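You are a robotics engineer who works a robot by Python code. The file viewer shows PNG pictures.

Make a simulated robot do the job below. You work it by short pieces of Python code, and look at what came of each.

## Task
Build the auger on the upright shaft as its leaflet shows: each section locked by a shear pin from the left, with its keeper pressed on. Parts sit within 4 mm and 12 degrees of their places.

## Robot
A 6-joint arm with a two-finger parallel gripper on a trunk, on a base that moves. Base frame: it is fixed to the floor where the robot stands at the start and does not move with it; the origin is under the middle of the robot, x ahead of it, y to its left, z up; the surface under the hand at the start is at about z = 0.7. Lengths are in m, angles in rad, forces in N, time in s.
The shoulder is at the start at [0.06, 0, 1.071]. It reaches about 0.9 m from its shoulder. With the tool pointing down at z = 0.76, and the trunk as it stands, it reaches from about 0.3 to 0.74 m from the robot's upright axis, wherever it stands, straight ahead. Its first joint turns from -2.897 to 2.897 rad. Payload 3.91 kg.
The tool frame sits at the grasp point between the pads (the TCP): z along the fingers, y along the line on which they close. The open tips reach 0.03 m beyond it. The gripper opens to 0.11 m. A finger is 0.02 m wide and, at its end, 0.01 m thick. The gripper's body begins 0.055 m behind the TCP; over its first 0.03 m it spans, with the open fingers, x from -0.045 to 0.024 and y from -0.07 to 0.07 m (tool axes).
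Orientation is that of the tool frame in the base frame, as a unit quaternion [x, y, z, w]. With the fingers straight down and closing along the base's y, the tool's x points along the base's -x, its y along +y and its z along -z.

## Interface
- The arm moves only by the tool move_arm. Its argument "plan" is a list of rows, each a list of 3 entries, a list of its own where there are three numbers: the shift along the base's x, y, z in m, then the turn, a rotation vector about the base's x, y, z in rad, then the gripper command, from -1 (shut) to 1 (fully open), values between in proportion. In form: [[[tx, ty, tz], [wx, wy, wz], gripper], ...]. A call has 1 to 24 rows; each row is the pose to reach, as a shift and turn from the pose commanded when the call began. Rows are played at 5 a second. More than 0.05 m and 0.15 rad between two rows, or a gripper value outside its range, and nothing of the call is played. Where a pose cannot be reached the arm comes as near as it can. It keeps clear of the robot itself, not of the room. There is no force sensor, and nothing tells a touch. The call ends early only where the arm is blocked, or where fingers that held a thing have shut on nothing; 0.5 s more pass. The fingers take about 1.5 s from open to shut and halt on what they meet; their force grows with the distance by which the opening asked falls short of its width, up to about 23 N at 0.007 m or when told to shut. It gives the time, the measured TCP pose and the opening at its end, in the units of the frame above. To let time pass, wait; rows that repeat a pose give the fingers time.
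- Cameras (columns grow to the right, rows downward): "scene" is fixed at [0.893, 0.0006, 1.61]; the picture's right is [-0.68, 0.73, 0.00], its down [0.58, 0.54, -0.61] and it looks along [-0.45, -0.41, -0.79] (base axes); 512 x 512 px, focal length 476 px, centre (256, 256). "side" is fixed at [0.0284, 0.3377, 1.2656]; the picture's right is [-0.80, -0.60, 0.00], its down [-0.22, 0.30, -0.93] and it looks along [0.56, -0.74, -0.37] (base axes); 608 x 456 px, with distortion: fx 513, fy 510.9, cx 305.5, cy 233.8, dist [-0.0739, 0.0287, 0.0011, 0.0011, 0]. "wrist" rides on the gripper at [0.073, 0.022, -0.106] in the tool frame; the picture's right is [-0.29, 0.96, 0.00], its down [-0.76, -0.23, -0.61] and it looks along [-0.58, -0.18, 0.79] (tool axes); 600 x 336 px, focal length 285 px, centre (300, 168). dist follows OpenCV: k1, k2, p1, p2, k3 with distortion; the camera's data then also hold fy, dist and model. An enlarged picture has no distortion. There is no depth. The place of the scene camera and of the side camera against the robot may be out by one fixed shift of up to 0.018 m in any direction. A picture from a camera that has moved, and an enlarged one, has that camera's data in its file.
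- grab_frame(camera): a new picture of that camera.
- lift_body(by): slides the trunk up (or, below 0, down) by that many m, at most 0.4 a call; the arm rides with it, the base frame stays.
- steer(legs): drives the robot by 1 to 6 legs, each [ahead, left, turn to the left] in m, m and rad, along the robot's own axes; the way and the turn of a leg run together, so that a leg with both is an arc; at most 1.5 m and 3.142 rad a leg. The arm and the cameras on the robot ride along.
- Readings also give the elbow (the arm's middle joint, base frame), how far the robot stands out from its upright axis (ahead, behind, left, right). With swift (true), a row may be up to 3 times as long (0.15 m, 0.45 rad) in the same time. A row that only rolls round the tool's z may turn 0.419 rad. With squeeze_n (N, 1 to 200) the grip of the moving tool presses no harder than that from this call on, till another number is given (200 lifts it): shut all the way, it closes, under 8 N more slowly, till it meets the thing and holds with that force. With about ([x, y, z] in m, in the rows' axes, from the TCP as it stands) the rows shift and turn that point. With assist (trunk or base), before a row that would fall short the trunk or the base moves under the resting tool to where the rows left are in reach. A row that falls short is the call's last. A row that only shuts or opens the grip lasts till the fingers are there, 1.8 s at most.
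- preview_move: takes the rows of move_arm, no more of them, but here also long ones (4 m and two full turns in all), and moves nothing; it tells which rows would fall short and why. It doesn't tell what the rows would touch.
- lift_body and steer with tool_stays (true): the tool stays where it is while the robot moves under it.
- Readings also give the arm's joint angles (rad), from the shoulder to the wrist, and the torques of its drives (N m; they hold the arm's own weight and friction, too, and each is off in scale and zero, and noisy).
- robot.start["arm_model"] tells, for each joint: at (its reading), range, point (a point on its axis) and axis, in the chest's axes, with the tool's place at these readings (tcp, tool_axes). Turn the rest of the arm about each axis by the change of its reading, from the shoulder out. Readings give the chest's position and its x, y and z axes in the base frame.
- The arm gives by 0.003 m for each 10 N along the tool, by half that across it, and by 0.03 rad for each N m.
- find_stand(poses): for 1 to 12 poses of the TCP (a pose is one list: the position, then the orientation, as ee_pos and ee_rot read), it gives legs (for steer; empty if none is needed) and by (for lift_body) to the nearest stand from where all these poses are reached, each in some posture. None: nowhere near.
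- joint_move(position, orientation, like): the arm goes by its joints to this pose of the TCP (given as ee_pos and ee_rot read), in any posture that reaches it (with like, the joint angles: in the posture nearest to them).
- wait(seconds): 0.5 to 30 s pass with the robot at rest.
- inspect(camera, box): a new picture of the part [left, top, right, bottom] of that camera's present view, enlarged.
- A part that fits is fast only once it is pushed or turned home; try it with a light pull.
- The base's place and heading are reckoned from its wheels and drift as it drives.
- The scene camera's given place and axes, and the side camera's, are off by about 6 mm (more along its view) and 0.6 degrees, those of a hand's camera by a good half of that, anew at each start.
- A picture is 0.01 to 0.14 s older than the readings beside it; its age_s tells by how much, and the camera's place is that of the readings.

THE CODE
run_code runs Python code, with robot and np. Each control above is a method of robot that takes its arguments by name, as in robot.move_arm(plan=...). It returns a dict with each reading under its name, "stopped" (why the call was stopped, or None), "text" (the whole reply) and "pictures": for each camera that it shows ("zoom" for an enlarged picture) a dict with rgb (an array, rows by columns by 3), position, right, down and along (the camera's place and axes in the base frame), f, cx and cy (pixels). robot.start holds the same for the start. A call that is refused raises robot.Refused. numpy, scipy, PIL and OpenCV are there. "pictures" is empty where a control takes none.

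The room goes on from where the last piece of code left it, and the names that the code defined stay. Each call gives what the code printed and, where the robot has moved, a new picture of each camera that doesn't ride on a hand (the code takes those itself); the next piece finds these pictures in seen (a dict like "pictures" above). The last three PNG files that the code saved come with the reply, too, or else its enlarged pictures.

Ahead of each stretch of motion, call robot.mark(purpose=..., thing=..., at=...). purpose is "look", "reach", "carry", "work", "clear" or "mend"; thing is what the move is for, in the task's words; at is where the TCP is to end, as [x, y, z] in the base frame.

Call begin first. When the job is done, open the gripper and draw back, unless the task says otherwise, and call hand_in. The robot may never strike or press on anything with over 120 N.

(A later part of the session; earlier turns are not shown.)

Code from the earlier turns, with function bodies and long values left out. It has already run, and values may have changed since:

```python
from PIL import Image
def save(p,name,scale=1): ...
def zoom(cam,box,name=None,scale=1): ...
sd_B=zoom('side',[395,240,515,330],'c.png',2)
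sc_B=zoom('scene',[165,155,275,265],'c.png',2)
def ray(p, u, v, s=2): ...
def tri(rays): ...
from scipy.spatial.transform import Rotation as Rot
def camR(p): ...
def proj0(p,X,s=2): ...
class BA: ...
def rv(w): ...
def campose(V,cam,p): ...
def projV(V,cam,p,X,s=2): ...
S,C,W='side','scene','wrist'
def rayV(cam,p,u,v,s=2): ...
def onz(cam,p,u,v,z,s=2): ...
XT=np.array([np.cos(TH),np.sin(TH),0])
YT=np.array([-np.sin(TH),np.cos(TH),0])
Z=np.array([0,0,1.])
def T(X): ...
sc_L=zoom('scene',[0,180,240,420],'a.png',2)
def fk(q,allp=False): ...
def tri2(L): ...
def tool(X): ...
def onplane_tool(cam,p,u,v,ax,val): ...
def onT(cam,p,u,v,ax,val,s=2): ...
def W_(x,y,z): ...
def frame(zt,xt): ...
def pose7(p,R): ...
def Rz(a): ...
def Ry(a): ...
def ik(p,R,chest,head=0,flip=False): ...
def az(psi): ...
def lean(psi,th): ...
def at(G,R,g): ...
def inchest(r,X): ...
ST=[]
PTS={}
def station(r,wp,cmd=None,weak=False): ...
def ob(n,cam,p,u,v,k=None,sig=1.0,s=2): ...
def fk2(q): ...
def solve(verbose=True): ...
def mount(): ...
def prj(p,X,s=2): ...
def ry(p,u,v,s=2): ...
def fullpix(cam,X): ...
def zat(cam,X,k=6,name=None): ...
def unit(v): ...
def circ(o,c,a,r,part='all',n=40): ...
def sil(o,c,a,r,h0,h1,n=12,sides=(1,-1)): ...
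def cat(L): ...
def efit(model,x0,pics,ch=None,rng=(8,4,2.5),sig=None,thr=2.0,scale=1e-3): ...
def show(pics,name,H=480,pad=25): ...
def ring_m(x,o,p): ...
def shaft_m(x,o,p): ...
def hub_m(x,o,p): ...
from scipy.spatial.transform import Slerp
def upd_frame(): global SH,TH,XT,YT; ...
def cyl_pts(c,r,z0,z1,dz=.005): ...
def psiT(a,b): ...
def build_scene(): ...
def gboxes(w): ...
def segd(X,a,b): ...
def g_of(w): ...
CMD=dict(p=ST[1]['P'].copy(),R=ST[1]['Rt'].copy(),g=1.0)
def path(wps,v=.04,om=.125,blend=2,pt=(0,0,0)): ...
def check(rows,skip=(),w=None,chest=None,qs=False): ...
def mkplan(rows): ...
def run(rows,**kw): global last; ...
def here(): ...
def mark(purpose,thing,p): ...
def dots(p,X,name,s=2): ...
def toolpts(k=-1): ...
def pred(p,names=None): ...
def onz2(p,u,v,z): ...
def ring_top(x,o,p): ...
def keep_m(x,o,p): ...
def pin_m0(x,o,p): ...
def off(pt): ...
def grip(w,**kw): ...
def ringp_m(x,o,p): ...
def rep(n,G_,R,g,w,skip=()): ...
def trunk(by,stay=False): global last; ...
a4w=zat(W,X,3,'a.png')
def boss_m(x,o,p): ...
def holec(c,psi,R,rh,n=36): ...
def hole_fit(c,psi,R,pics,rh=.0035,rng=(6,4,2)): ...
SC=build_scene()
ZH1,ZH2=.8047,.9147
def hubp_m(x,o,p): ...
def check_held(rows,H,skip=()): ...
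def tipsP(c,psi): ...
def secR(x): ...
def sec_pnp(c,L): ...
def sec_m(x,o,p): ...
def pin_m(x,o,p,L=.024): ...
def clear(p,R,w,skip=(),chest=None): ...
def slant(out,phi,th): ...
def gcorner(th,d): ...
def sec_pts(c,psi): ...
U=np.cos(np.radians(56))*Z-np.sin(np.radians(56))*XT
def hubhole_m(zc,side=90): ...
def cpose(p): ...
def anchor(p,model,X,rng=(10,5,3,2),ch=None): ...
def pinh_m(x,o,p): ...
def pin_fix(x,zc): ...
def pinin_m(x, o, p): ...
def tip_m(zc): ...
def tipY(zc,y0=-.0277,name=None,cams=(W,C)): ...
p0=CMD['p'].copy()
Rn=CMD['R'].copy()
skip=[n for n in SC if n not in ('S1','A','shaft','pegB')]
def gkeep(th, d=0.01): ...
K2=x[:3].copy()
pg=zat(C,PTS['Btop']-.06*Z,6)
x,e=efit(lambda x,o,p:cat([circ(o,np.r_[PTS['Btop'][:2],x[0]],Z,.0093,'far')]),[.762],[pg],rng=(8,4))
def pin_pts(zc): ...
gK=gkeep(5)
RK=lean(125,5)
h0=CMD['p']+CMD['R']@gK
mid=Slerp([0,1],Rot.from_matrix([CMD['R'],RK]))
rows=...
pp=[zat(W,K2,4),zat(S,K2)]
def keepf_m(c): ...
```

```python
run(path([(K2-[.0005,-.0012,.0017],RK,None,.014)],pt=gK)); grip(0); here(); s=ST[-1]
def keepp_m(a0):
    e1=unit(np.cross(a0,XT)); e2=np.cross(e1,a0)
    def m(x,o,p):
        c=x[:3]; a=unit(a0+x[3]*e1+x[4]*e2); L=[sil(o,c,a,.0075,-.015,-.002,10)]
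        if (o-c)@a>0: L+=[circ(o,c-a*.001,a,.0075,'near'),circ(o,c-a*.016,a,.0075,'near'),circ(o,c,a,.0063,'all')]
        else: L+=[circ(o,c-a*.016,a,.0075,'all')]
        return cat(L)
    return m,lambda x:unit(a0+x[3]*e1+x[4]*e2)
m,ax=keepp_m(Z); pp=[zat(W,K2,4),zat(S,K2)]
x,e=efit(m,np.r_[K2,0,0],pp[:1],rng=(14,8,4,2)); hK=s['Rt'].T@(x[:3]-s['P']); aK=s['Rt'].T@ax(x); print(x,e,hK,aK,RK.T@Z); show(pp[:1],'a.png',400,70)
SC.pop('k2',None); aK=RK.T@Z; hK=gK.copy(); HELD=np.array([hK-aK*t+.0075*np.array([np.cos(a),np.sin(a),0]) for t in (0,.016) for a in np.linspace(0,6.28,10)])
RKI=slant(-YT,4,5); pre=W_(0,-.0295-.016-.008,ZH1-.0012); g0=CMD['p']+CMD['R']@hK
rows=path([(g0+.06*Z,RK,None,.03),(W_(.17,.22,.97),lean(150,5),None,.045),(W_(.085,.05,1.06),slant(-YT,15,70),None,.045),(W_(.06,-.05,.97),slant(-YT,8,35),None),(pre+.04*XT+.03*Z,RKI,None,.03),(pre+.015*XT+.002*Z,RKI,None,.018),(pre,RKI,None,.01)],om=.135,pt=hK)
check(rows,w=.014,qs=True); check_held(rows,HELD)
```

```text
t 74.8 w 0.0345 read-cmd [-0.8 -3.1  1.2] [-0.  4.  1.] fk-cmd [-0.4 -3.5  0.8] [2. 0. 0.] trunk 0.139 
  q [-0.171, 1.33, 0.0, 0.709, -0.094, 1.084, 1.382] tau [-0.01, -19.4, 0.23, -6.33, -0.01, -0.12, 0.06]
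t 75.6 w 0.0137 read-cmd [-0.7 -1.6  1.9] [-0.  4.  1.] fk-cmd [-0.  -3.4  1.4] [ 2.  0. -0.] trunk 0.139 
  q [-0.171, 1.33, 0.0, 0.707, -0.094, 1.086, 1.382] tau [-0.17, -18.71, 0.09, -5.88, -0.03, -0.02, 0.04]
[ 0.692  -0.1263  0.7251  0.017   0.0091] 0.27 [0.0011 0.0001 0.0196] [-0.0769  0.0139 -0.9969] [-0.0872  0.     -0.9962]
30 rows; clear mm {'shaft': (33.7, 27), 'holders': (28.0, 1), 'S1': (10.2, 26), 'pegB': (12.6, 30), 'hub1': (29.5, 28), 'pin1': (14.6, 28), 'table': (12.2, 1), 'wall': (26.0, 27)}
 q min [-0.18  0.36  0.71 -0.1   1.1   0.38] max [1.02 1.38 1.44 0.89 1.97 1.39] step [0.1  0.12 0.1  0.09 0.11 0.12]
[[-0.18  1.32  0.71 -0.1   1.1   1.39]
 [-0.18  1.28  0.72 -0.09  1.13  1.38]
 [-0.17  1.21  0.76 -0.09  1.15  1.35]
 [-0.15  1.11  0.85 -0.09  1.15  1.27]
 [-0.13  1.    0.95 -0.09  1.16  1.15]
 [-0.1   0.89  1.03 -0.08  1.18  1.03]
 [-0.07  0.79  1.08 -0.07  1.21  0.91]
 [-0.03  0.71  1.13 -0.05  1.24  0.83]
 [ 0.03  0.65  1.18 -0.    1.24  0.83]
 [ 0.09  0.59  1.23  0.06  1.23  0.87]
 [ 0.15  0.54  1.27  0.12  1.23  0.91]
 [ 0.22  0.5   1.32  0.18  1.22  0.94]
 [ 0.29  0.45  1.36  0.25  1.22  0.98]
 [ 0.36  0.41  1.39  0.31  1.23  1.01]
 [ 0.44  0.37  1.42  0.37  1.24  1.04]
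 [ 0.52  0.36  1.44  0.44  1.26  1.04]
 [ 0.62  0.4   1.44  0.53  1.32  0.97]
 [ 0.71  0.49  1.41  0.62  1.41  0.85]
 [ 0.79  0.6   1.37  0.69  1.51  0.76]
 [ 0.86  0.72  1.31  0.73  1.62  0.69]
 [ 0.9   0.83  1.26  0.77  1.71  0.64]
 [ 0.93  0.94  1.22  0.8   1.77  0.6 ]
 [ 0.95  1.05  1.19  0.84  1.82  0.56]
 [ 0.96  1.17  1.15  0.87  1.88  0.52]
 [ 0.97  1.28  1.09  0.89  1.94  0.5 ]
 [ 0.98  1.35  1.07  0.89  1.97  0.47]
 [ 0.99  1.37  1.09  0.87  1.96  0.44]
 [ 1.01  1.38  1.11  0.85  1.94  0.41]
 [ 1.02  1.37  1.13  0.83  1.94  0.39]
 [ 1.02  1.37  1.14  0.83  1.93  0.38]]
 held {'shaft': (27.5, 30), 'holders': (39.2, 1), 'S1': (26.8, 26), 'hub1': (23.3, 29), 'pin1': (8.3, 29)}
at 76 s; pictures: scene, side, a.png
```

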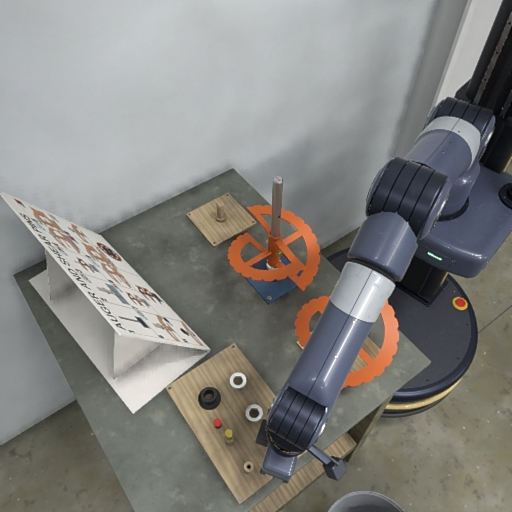

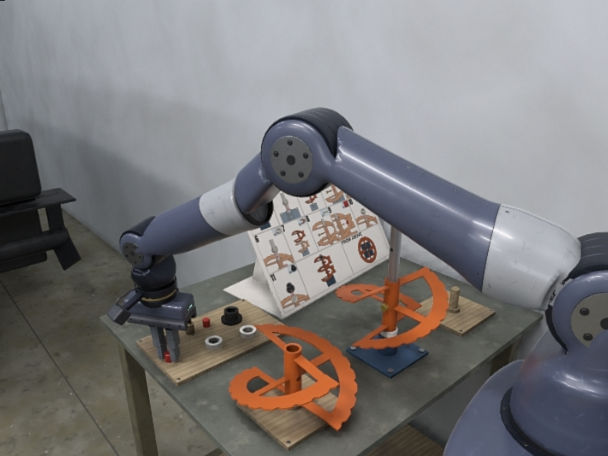

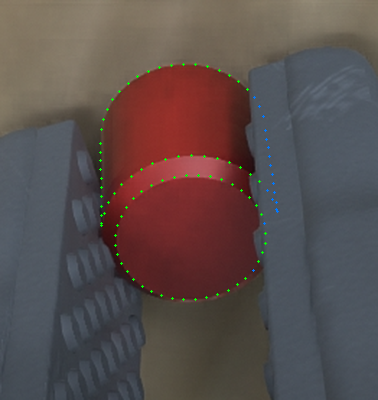

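```python
sc_B['cam']=C; sc_L['cam']=C; sd_B['cam']=S
print('wall',T(onz2(sc_B,633,122,.6985)),T(onz2(sc_L,57,407,.6985)),T(onz2(sd_B,300,268,.6985)))
hK=np.array([.001,0,.0198]); print(robot.preview_move(plan=mkplan(rows[6:]))['text'])
mark('carry','first keeper to the tip of the shear pin',rows[-1][0])
run(rows[:24]); here(); s=ST[-1]; X=s['P']+s['Rt']@(hK-.012*aK)
pp=[zat(S,X,12,'a.png'),zat(C,X,12,'b.png')]; pw=zat(W,W_(0,-.02,ZH1),2.5,'c.png')
```

```text
wall [-0.1349 -0.3595  0.6985] [ 0.4838 -0.3582  0.6985] [ 0.1785 -0.3608  0.6985]
every row is in reach
t 81.4 w 0.0137 read-cmd [-1.2  0.6 -0.1] [2. 4. 1.] fk-cmd [-0.7  0.6 -1.5] [-1.  3.  0.] trunk 0.139 
  q [0.958, 1.173, 0.0, 1.148, 0.867, 1.88, 0.522] tau [-0.29, -16.8, 0.35, -3.66, 0.52, 1.04, 0.09]
at 81 s; pictures: scene, side, a.png, b.png, c.png
```

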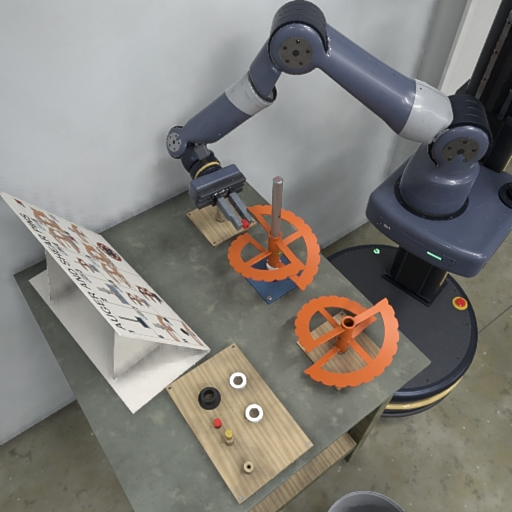

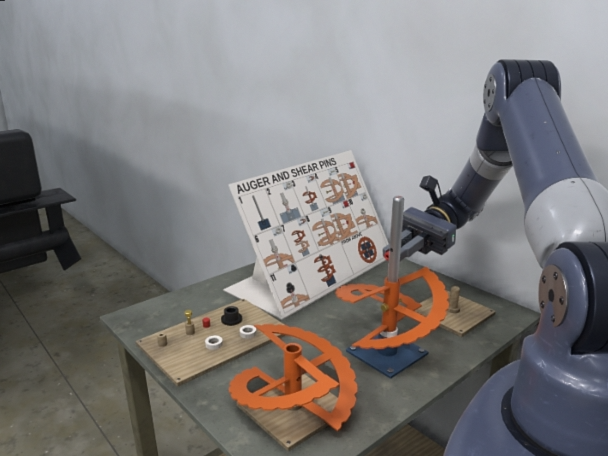

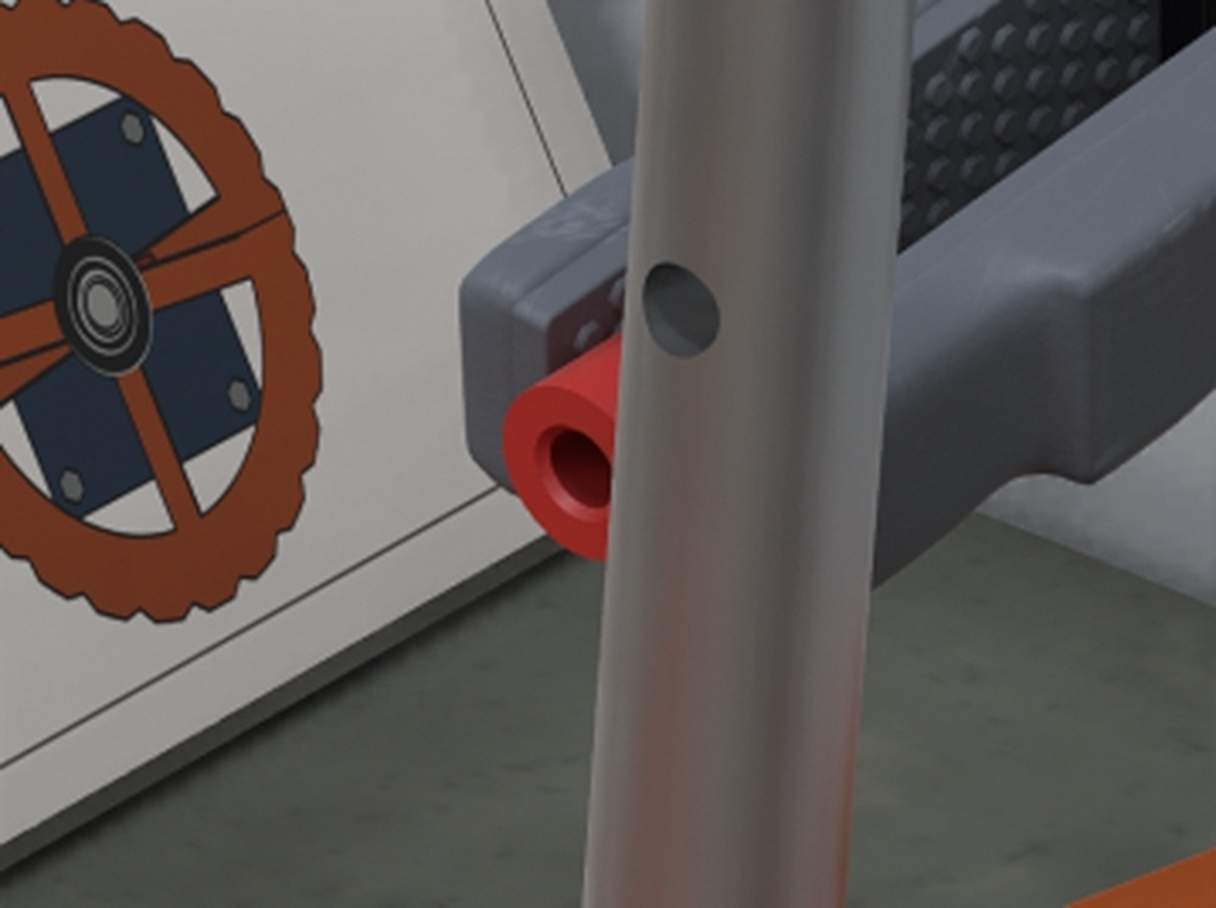

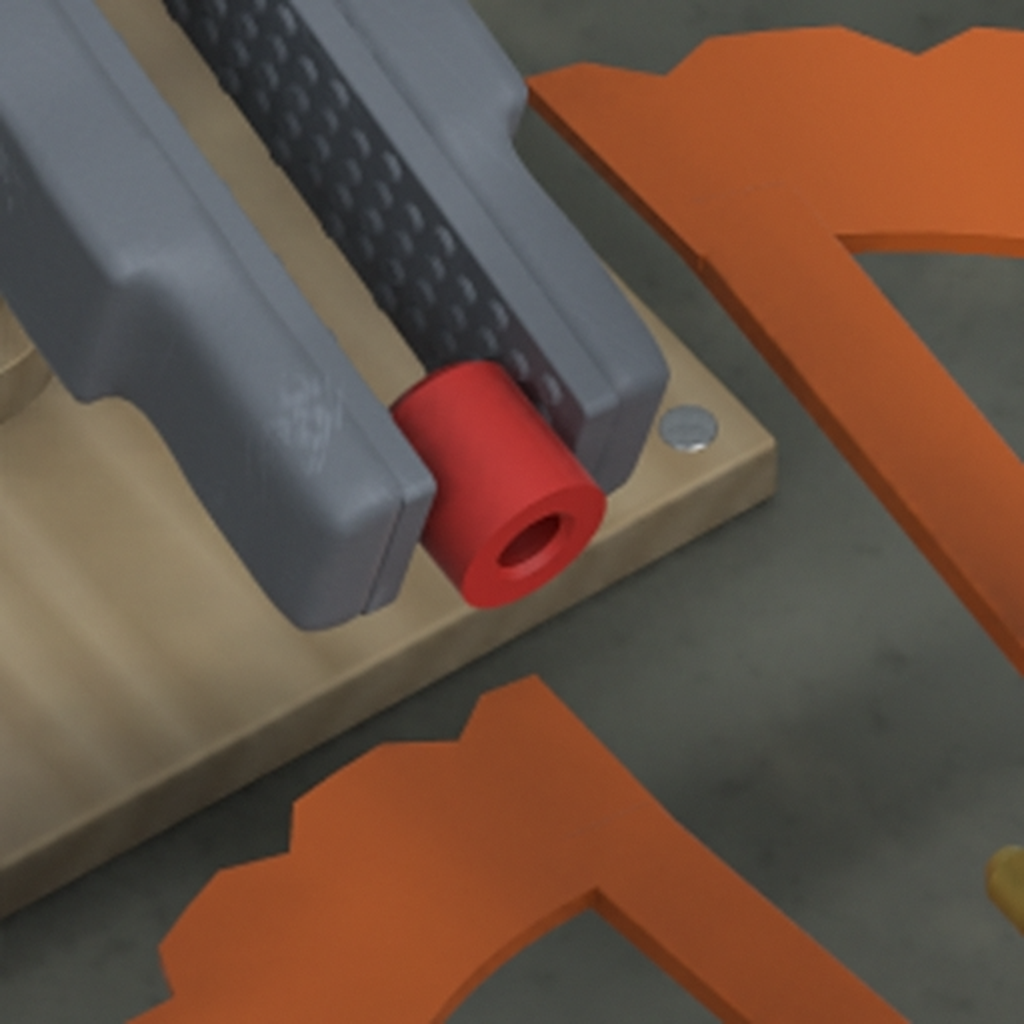

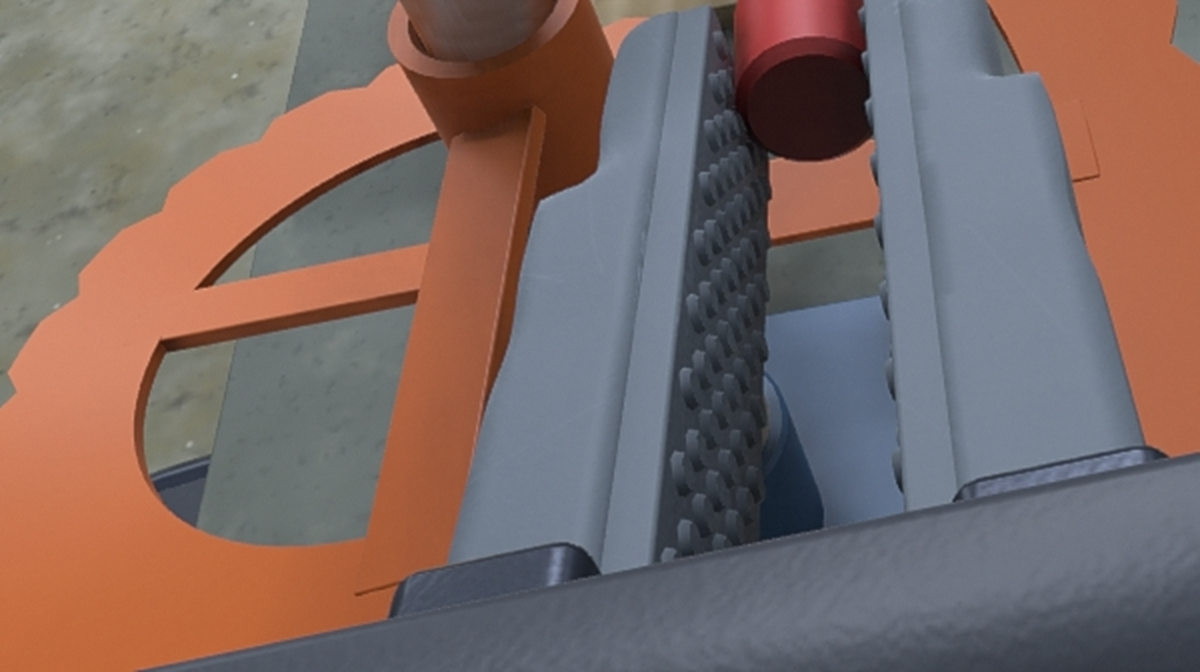

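```python
run(rows[24:]); here(); s=ST[-1]
X=W_(0,-.03,ZH1); pw=zat(W,X,3,'a.png'); pc=zat(C,X,6,'b.png'); ps=zat(S,X,6,'c.png'); print(T(s['P']+s['Rt']@hK))
```

```text
t 82.9 w 0.0137 read-cmd [-0.7  2.1  2.6] [-1.  4. -1.] fk-cmd [-0.1  1.4  2.3] [-3.  1. -2.] trunk 0.139 
  q [1.021, 1.363, 0.0, 1.148, 0.829, 1.929, 0.382] tau [-0.24, -16.53, 0.18, -3.2, 0.3, 1.36, 0.07]
[-0.0015 -0.0523  0.8075]
at 83 s; pictures: scene, side, a.png, b.png, c.png
```

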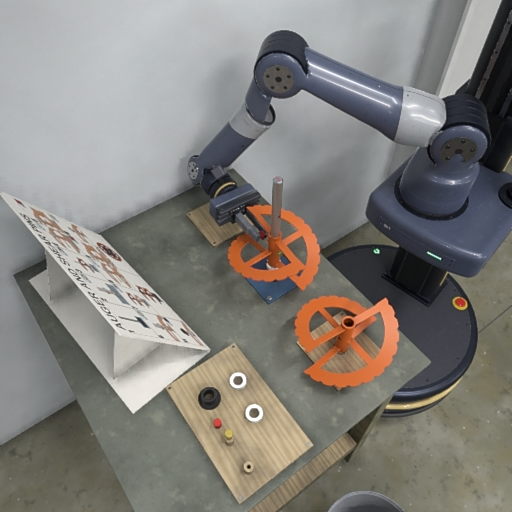

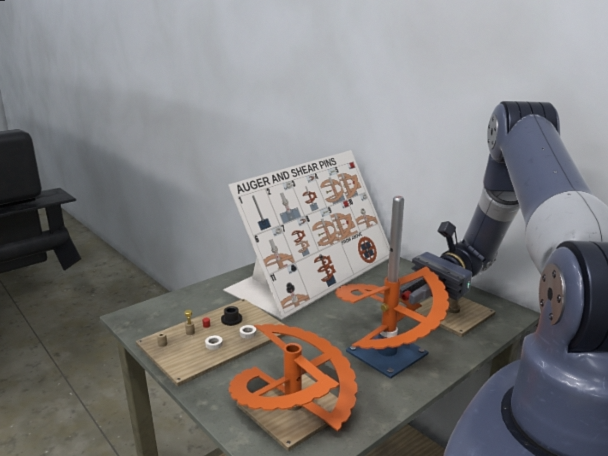

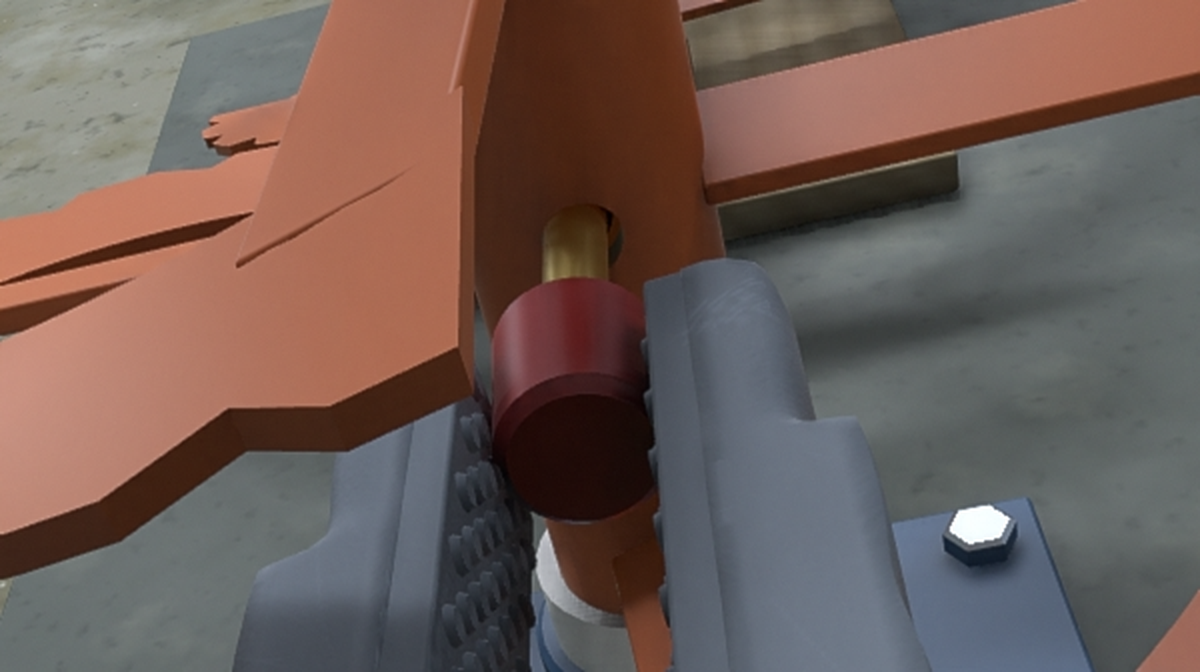

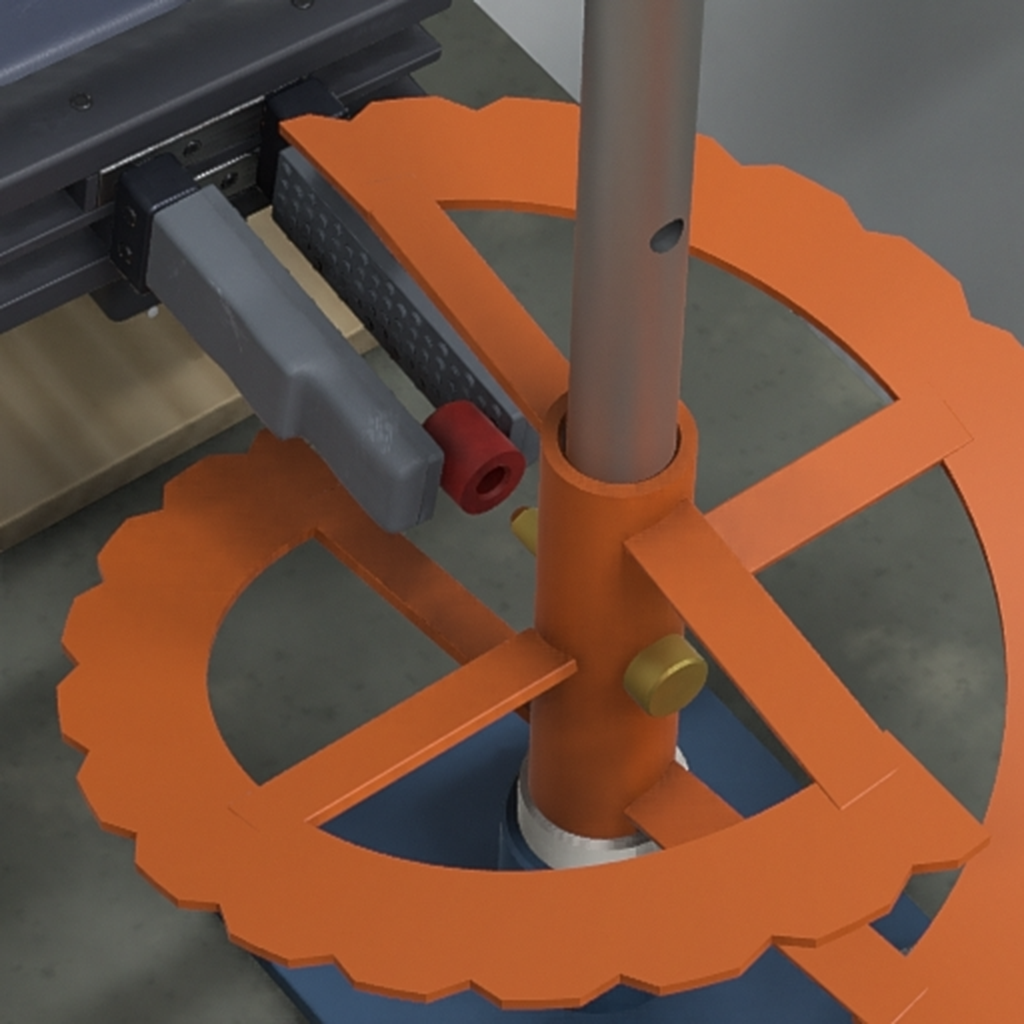

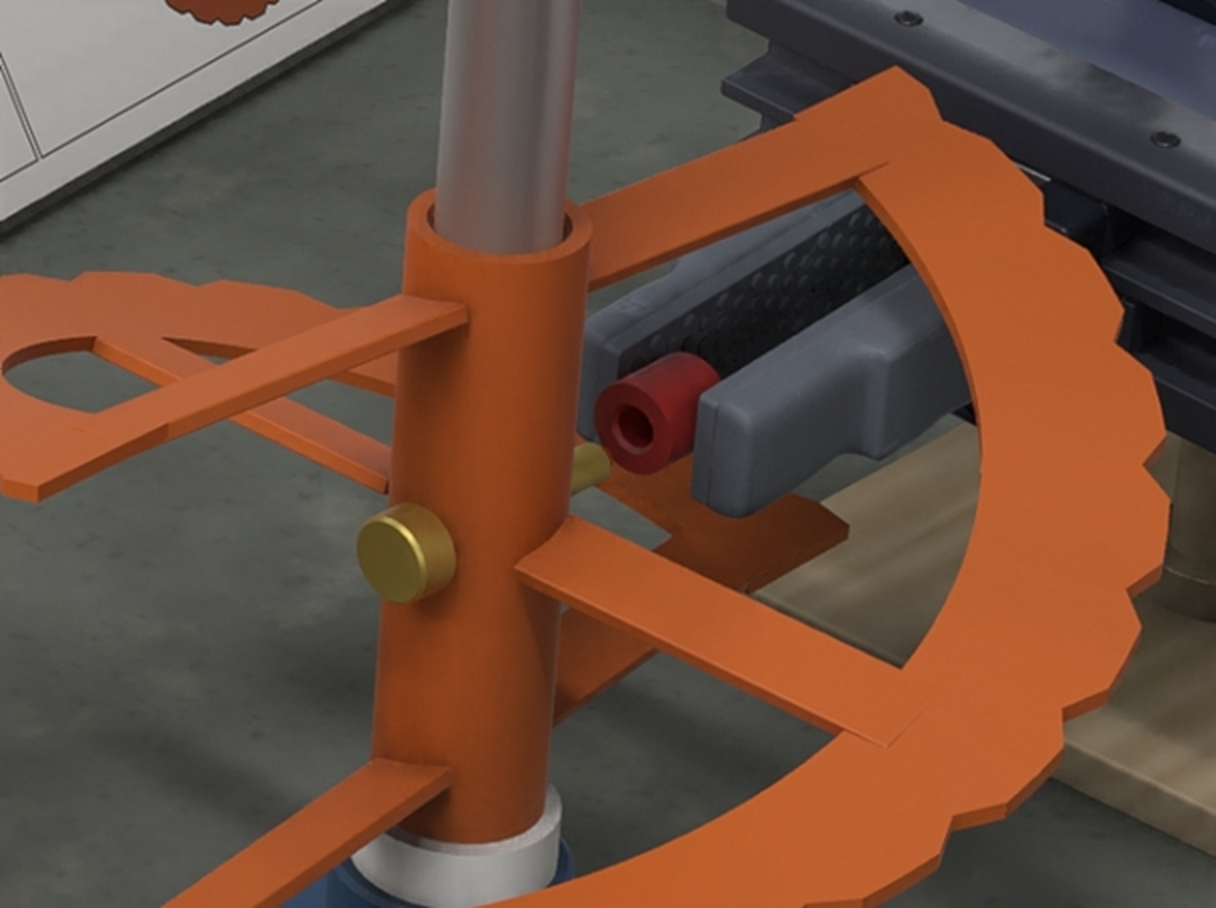

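```python
BR=(-.3,1,-.7)
def pinfix_m(zc,tip=True):
    def m(x,o,p):   # x: X,Y,dz of head underside, slopes
        c=W_(x[0],x[1],zc+x[2]); a=unit(YT+x[3]*XT+x[4]*Z)
        L=[circ(o,c,a,.007,'near'),circ(o,c+.0063*a,a,.007,'far'),sil(o,c,a,.007,.001,.005,4)]
        if tip: L+=[sil(o,c,a,.003175,-.0395,-.036,6),circ(o,c-.0403*a,a,.003175,'near',20)]
        return cat(L)
    return m
def keepfix_m(zc,mouth=True):
    def m(x,o,p):   # x: X,Y,dz of the open end, slopes
        c=W_(x[0],x[1],zc+x[2]); a=unit(YT+x[3]*XT+x[4]*Z)
        L=[circ(o,c,a,.0075,'all'),sil(o,c,a,.0075,-.014,-.001,10),circ(o,c-.015*a,a,.0075,'near',24)]
        return cat(L)
    return m
xp,e=efit(pinfix_m(ZH1),[0,.0137,0,0,0],[pc,ps],rng=(5,3,2)); print('pin',1000*xp,e,'tip',1000*(xp[:3]-.0418*np.array([xp[3],1,xp[4]]))); show([pc,ps],'a.png',350)
xk,e=efit(keepfix_m(ZH1),[-.001,-.0365,.002,0,0],[pc,ps],rng=(6,3,2)); print('keeper',1000*xk,e); show([pc,ps],'b.png',350)
```

```text
pin [ 0.0259 13.1311 -0.5147 26.246   2.9066] 0.27 tip [ -1.0712 -28.6689  -0.6362]
keeper [ -0.7322 -36.4065   1.5005 -10.9238 -13.003 ] 0.16
at 83 s; pictures: a.png, b.png
```

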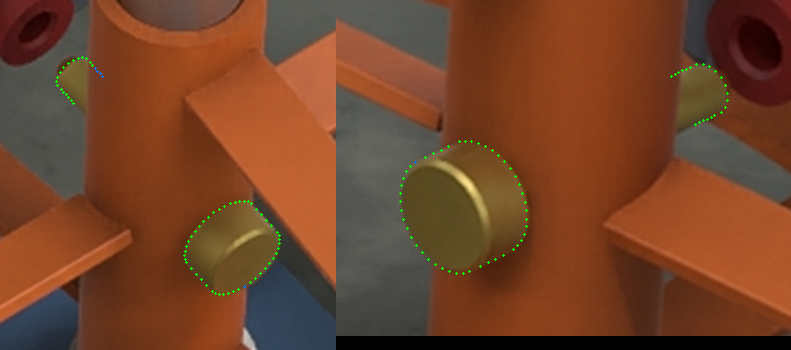

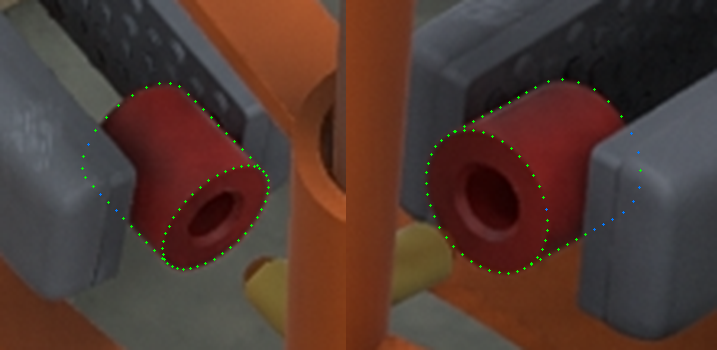

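```python
mK=hK-.016*aK
def look_kp(zc,xp0,xk0,tip=True,name='a.png'):
    X=W_(0,-.01,zc); pp=[zat(C,X,6),zat(S,X,6)]
    xp,e1=efit(pinfix_m(zc,tip),xp0,pp,rng=(10,5,3,2),sig=None if tip else [1,1,1,.005,.005]); ov=[(p['ov'],p['ok']) for p in pp]
    xk,e2=efit(keepfix_m(zc),xk0,pp,rng=(6,3,2))
    for p,(o,k) in zip(pp,ov): p['ov']=np.vstack([p['ov'],o]); p['ok']=np.r_[p['ok'],k]
    show(pp,name,480,20)
    print(' pin',(1000*xp).round(1),e1,'tip',(1000*(xp[:3]-.0418*np.array([xp[3],1,xp[4]]))).round(1),'\n keeper',(1000*xk).round(1),e2,'engaged',round(1000*(xk[1]-xp[1]+.0418),1)); return xp,xk
a=unit(YT+xk[3]*XT+xk[4]*Z); Rn=rv(np.cross(a,unit(YT+.008*XT-.003*Z)))@CMD['R']
m0=CMD['p']+CMD['R']@mK-.0001*XT-.0019*Z
mark('work','press the first keeper onto the shear pin',CMD['p']+.019*YT)
run(path([(m0+.0062*YT,Rn,None,.003)],pt=mK,blend=1))
xp,xk=look_kp(ZH1,xp,[-.001,-.0302,-.0005,0,0])
```

```text
t 83.8 w 0.0137 read-cmd [-1.   0.4  0.7] [ 1.  5. -1.] fk-cmd [0.6 0.3 0.5] [-0.  4. -0.] trunk 0.139 
  q [1.019, 1.37, 0.0, 1.164, 0.846, 1.916, 0.377] tau [-0.02, -16.42, 0.16, -2.24, 0.43, 1.28, 0.09]
 pin [ 0.  13.1 -0.6 27.5  1.5] 0.24 tip [ -1.1 -28.7  -0.6] 
 keeper [ -0.7 -31.6  -1.4   0.1   0.3] 0.21 engaged -2.9
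at 84 s; pictures: scene, side, a.png
```

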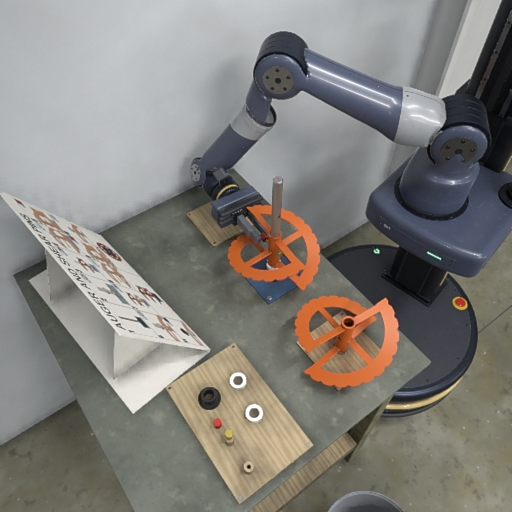

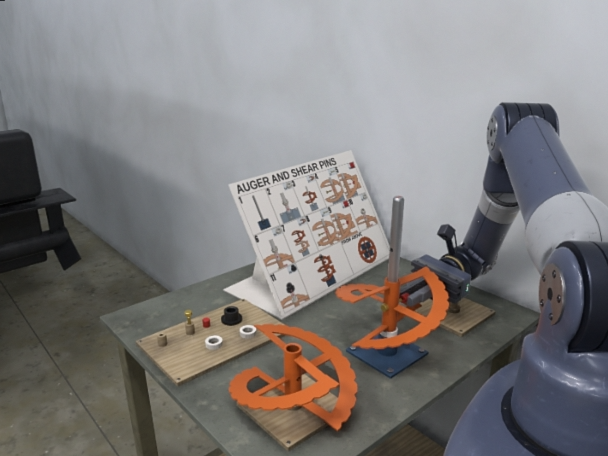

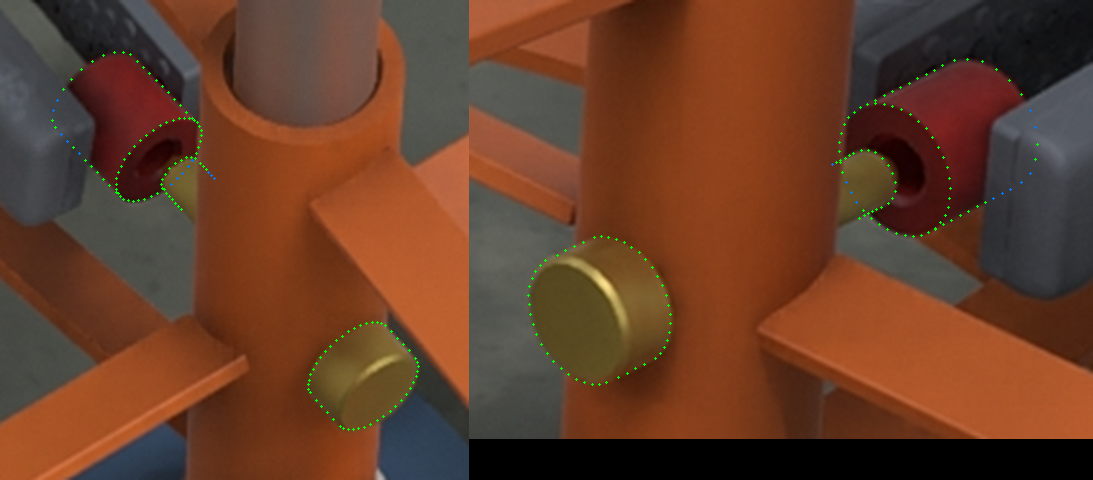

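```python
m0=CMD['p']+CMD['R']@mK+.0009*Z
run(path([(m0+.002*YT,Rn,None,.002),(m0+.009*YT,Rn,None,.0025)],pt=mK,blend=1))
xp,xk=look_kp(ZH1,xp,[-.0007,-.0226,-.0005,0,0],False)
```

```text
t 85.2 w 0.0137 read-cmd [0.4 1.  1.9] [2. 4. 0.] fk-cmd [0.5 0.3 0.9] [-0.  4. -1.] trunk 0.139 
  q [1.007, 1.358, 0.0, 1.194, 0.853, 1.899, 0.367] tau [-0.5, -15.95, 0.15, -2.19, 0.41, 1.24, 0.0]
 pin [-0.  13.5 -0.6 28.1 23.6] 0.17 tip [ -1.2 -28.3  -1.6] 
 keeper [ -0.3 -22.3  -0.1  -0.7   9.4] 0.15 engaged 6.0
at 85 s; pictures: scene, side, a.png
```

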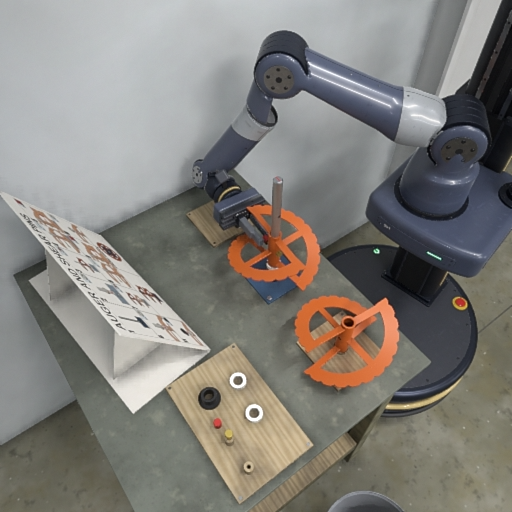

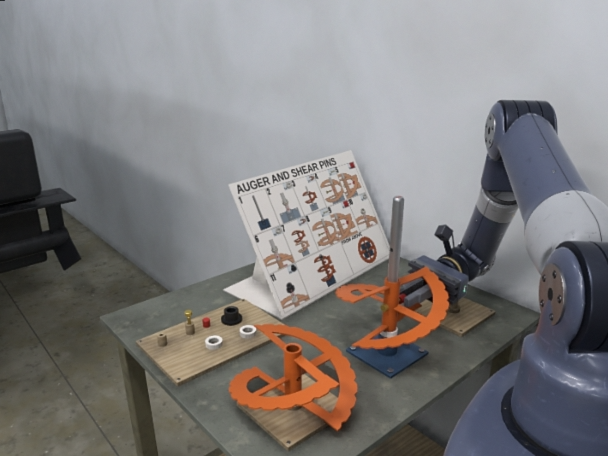

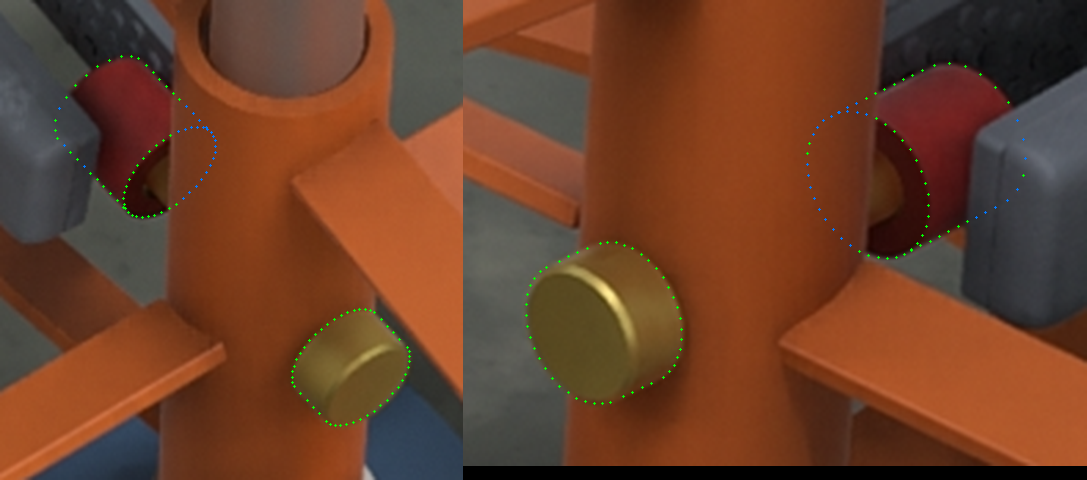

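```python
def keepfix_m(zc):
    def m(x,o,p):
        c=W_(x[0],x[1],zc+x[2]); a=unit(YT+x[3]*XT+x[4]*Z)
        return cat([circ(o,c,a,.0075,'all'),sil(o,c,a,.0075,-.014,-.001,10),circ(o,c-.015*a,a,.0075,'near',24)])
    return m
m0=CMD['p']+CMD['R']@mK
run(path([(m0+.004*YT,Rn,None,.002)],pt=mK,blend=0))
xp,xk=look_kp(ZH1,xp,xk+[0,.004,0,0,0],False)
```

```text
t 86.0 w 0.0137 read-cmd [-0.3 -0.1  1.7] [2. 4. 0.] fk-cmd [0.2 0.6 1.1] [ 2.  5. -1.] trunk 0.139 
  q [1.002, 1.354, 0.0, 1.208, 0.857, 1.892, 0.363] tau [-0.62, -16.4, 0.09, -2.27, 0.36, 1.27, 0.07]
 pin [ 0.  13.7 -0.6 30.  23.6] 0.22 tip [ -1.2 -28.1  -1.6] 
 keeper [ -0.7 -18.5  -0.1  14.1  10.3] 0.23 engaged 9.6
at 86 s; pictures: scene, side, a.png
```

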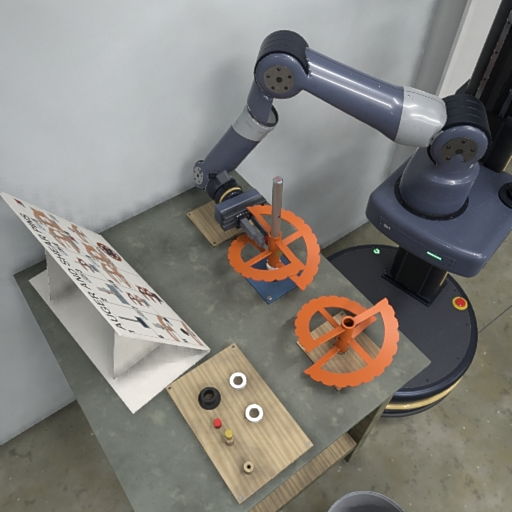

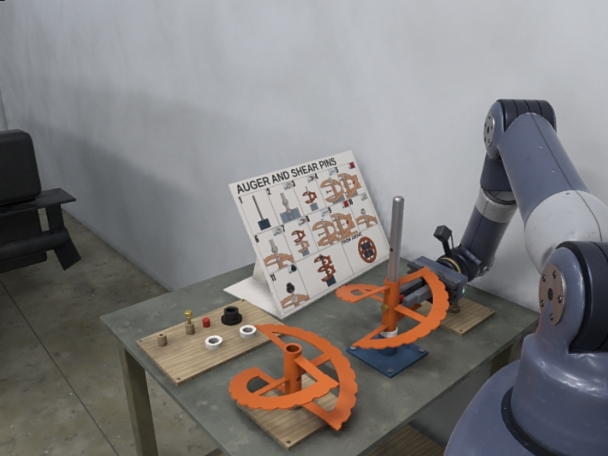

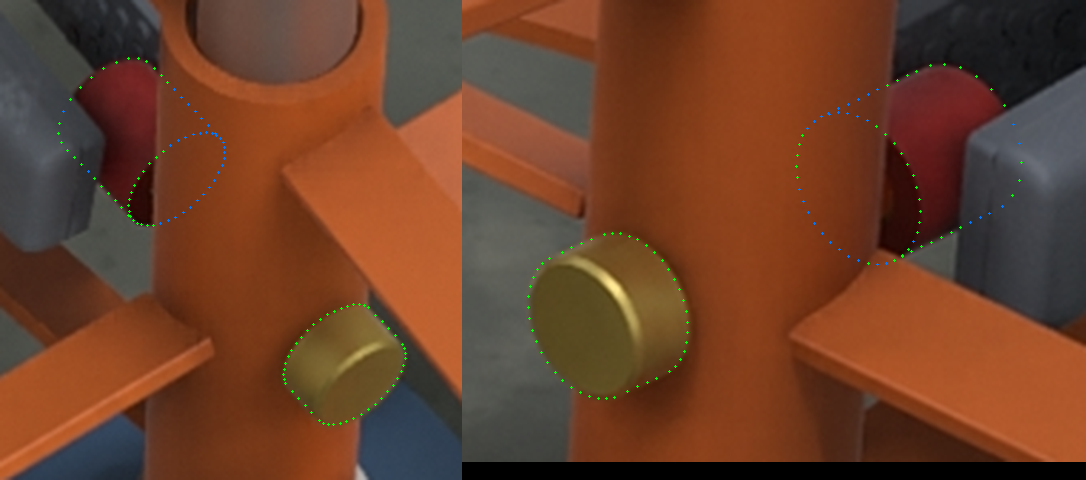

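```python
m0=CMD['p']+CMD['R']@mK
rows=path([(m0+.0035*YT,Rn,None,.002)],pt=mK,blend=0); check(rows,w=.022); run(rows)
xp,xk=look_kp(ZH1,xp+[0,.001,0,0,0],xk+[0,.003,0,0,0],False); here(); zat(W,W_(0,-.02,ZH1),5,'b.png')
```

```text
2 rows; clear mm {'shaft': (13.6, 2), 'S1': (10.1, 2), 'pegB': (11.6, 1), 'hub1': (9.6, 2), 'pin1': (7.3, 2), 'wall': (46.8, 1)}
 q min [1.   1.35 1.21 0.86 1.89 0.35] max [1.   1.36 1.21 0.86 1.89 0.36] step [0.   0.   0.01 0.   0.   0.  ]
t 86.7 w 0.0137 read-cmd [-0.   0.6  1.3] [ 4.  7. -2.] fk-cmd [0.7 0.  1. ] [ 0.  4. -2.] trunk 0.139 
  q [0.997, 1.351, 0.0, 1.216, 0.86, 1.885, 0.36] tau [-0.3, -16.5, 0.25, -2.25, 0.38, 1.25, 0.05]
 pin [-0.1 16.1 -0.7 28.8 28.9] 0.17 tip [ -1.4 -25.7  -1.9] 
 keeper [ -0.1 -15.    0.5  16.9  64.7] 0.36 engaged 10.7
at 87 s; pictures: scene, side, a.png, b.png
```

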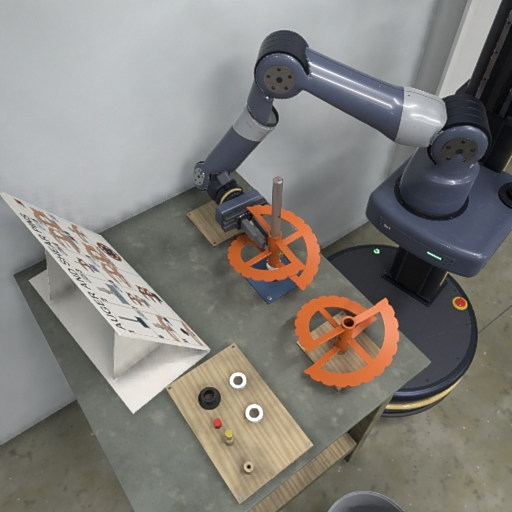

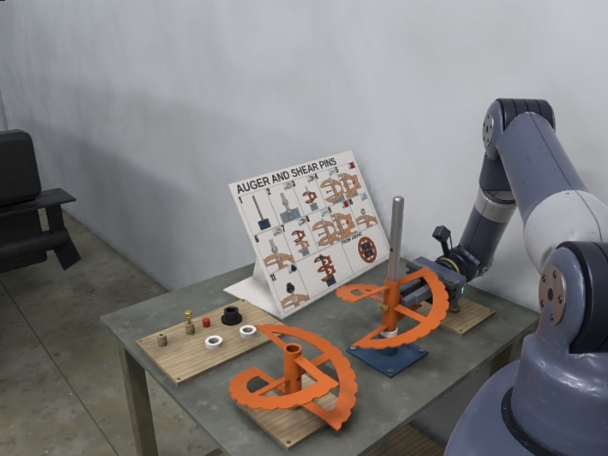

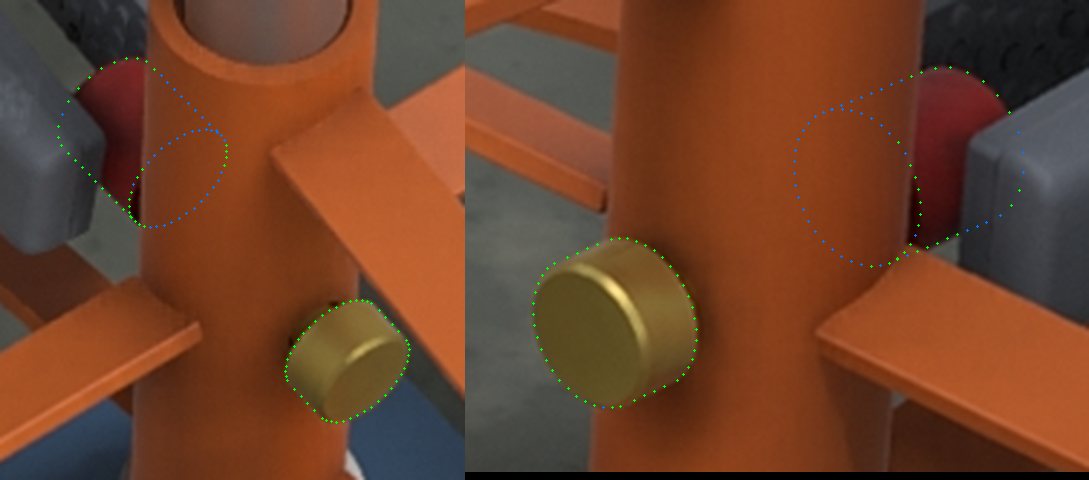

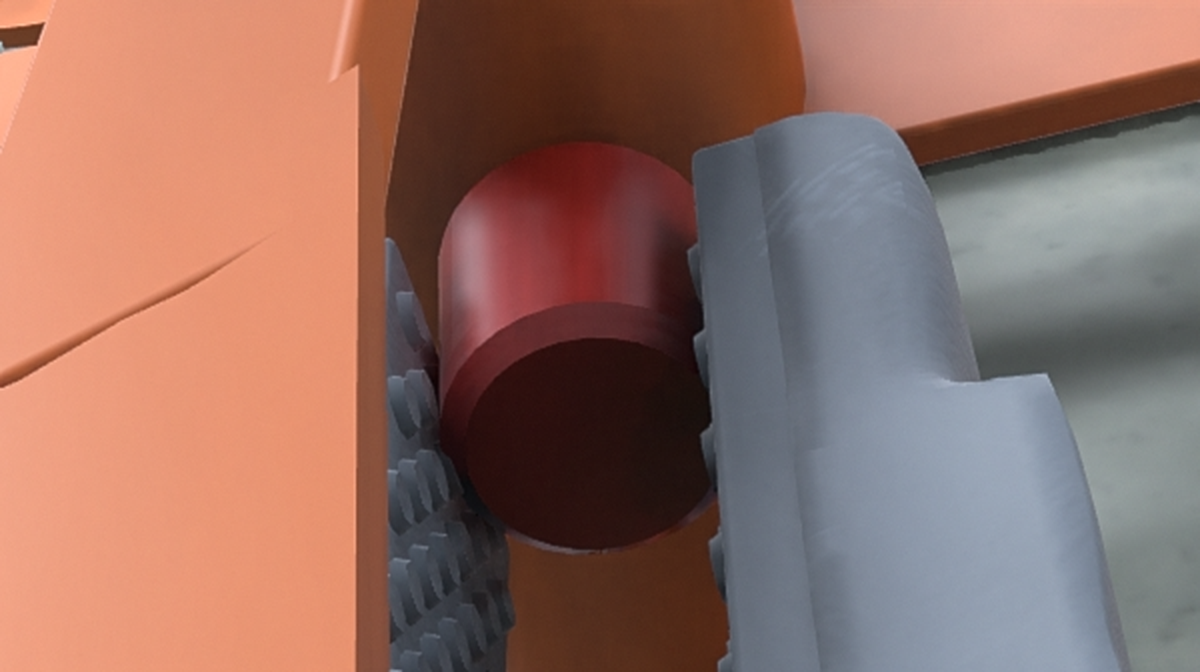

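```python
Image.fromarray(a4w['rgb'][0:30,5:90]).resize((85*14,30*14),Image.BICUBIC).save('a.png')
p=zoom(S,[310,250,340,285],'b.png',2); p=zoom(S,[265,255,300,281],'c.png',2)
```

```text
at 87 s; pictures: a.png, b.png, c.png
```

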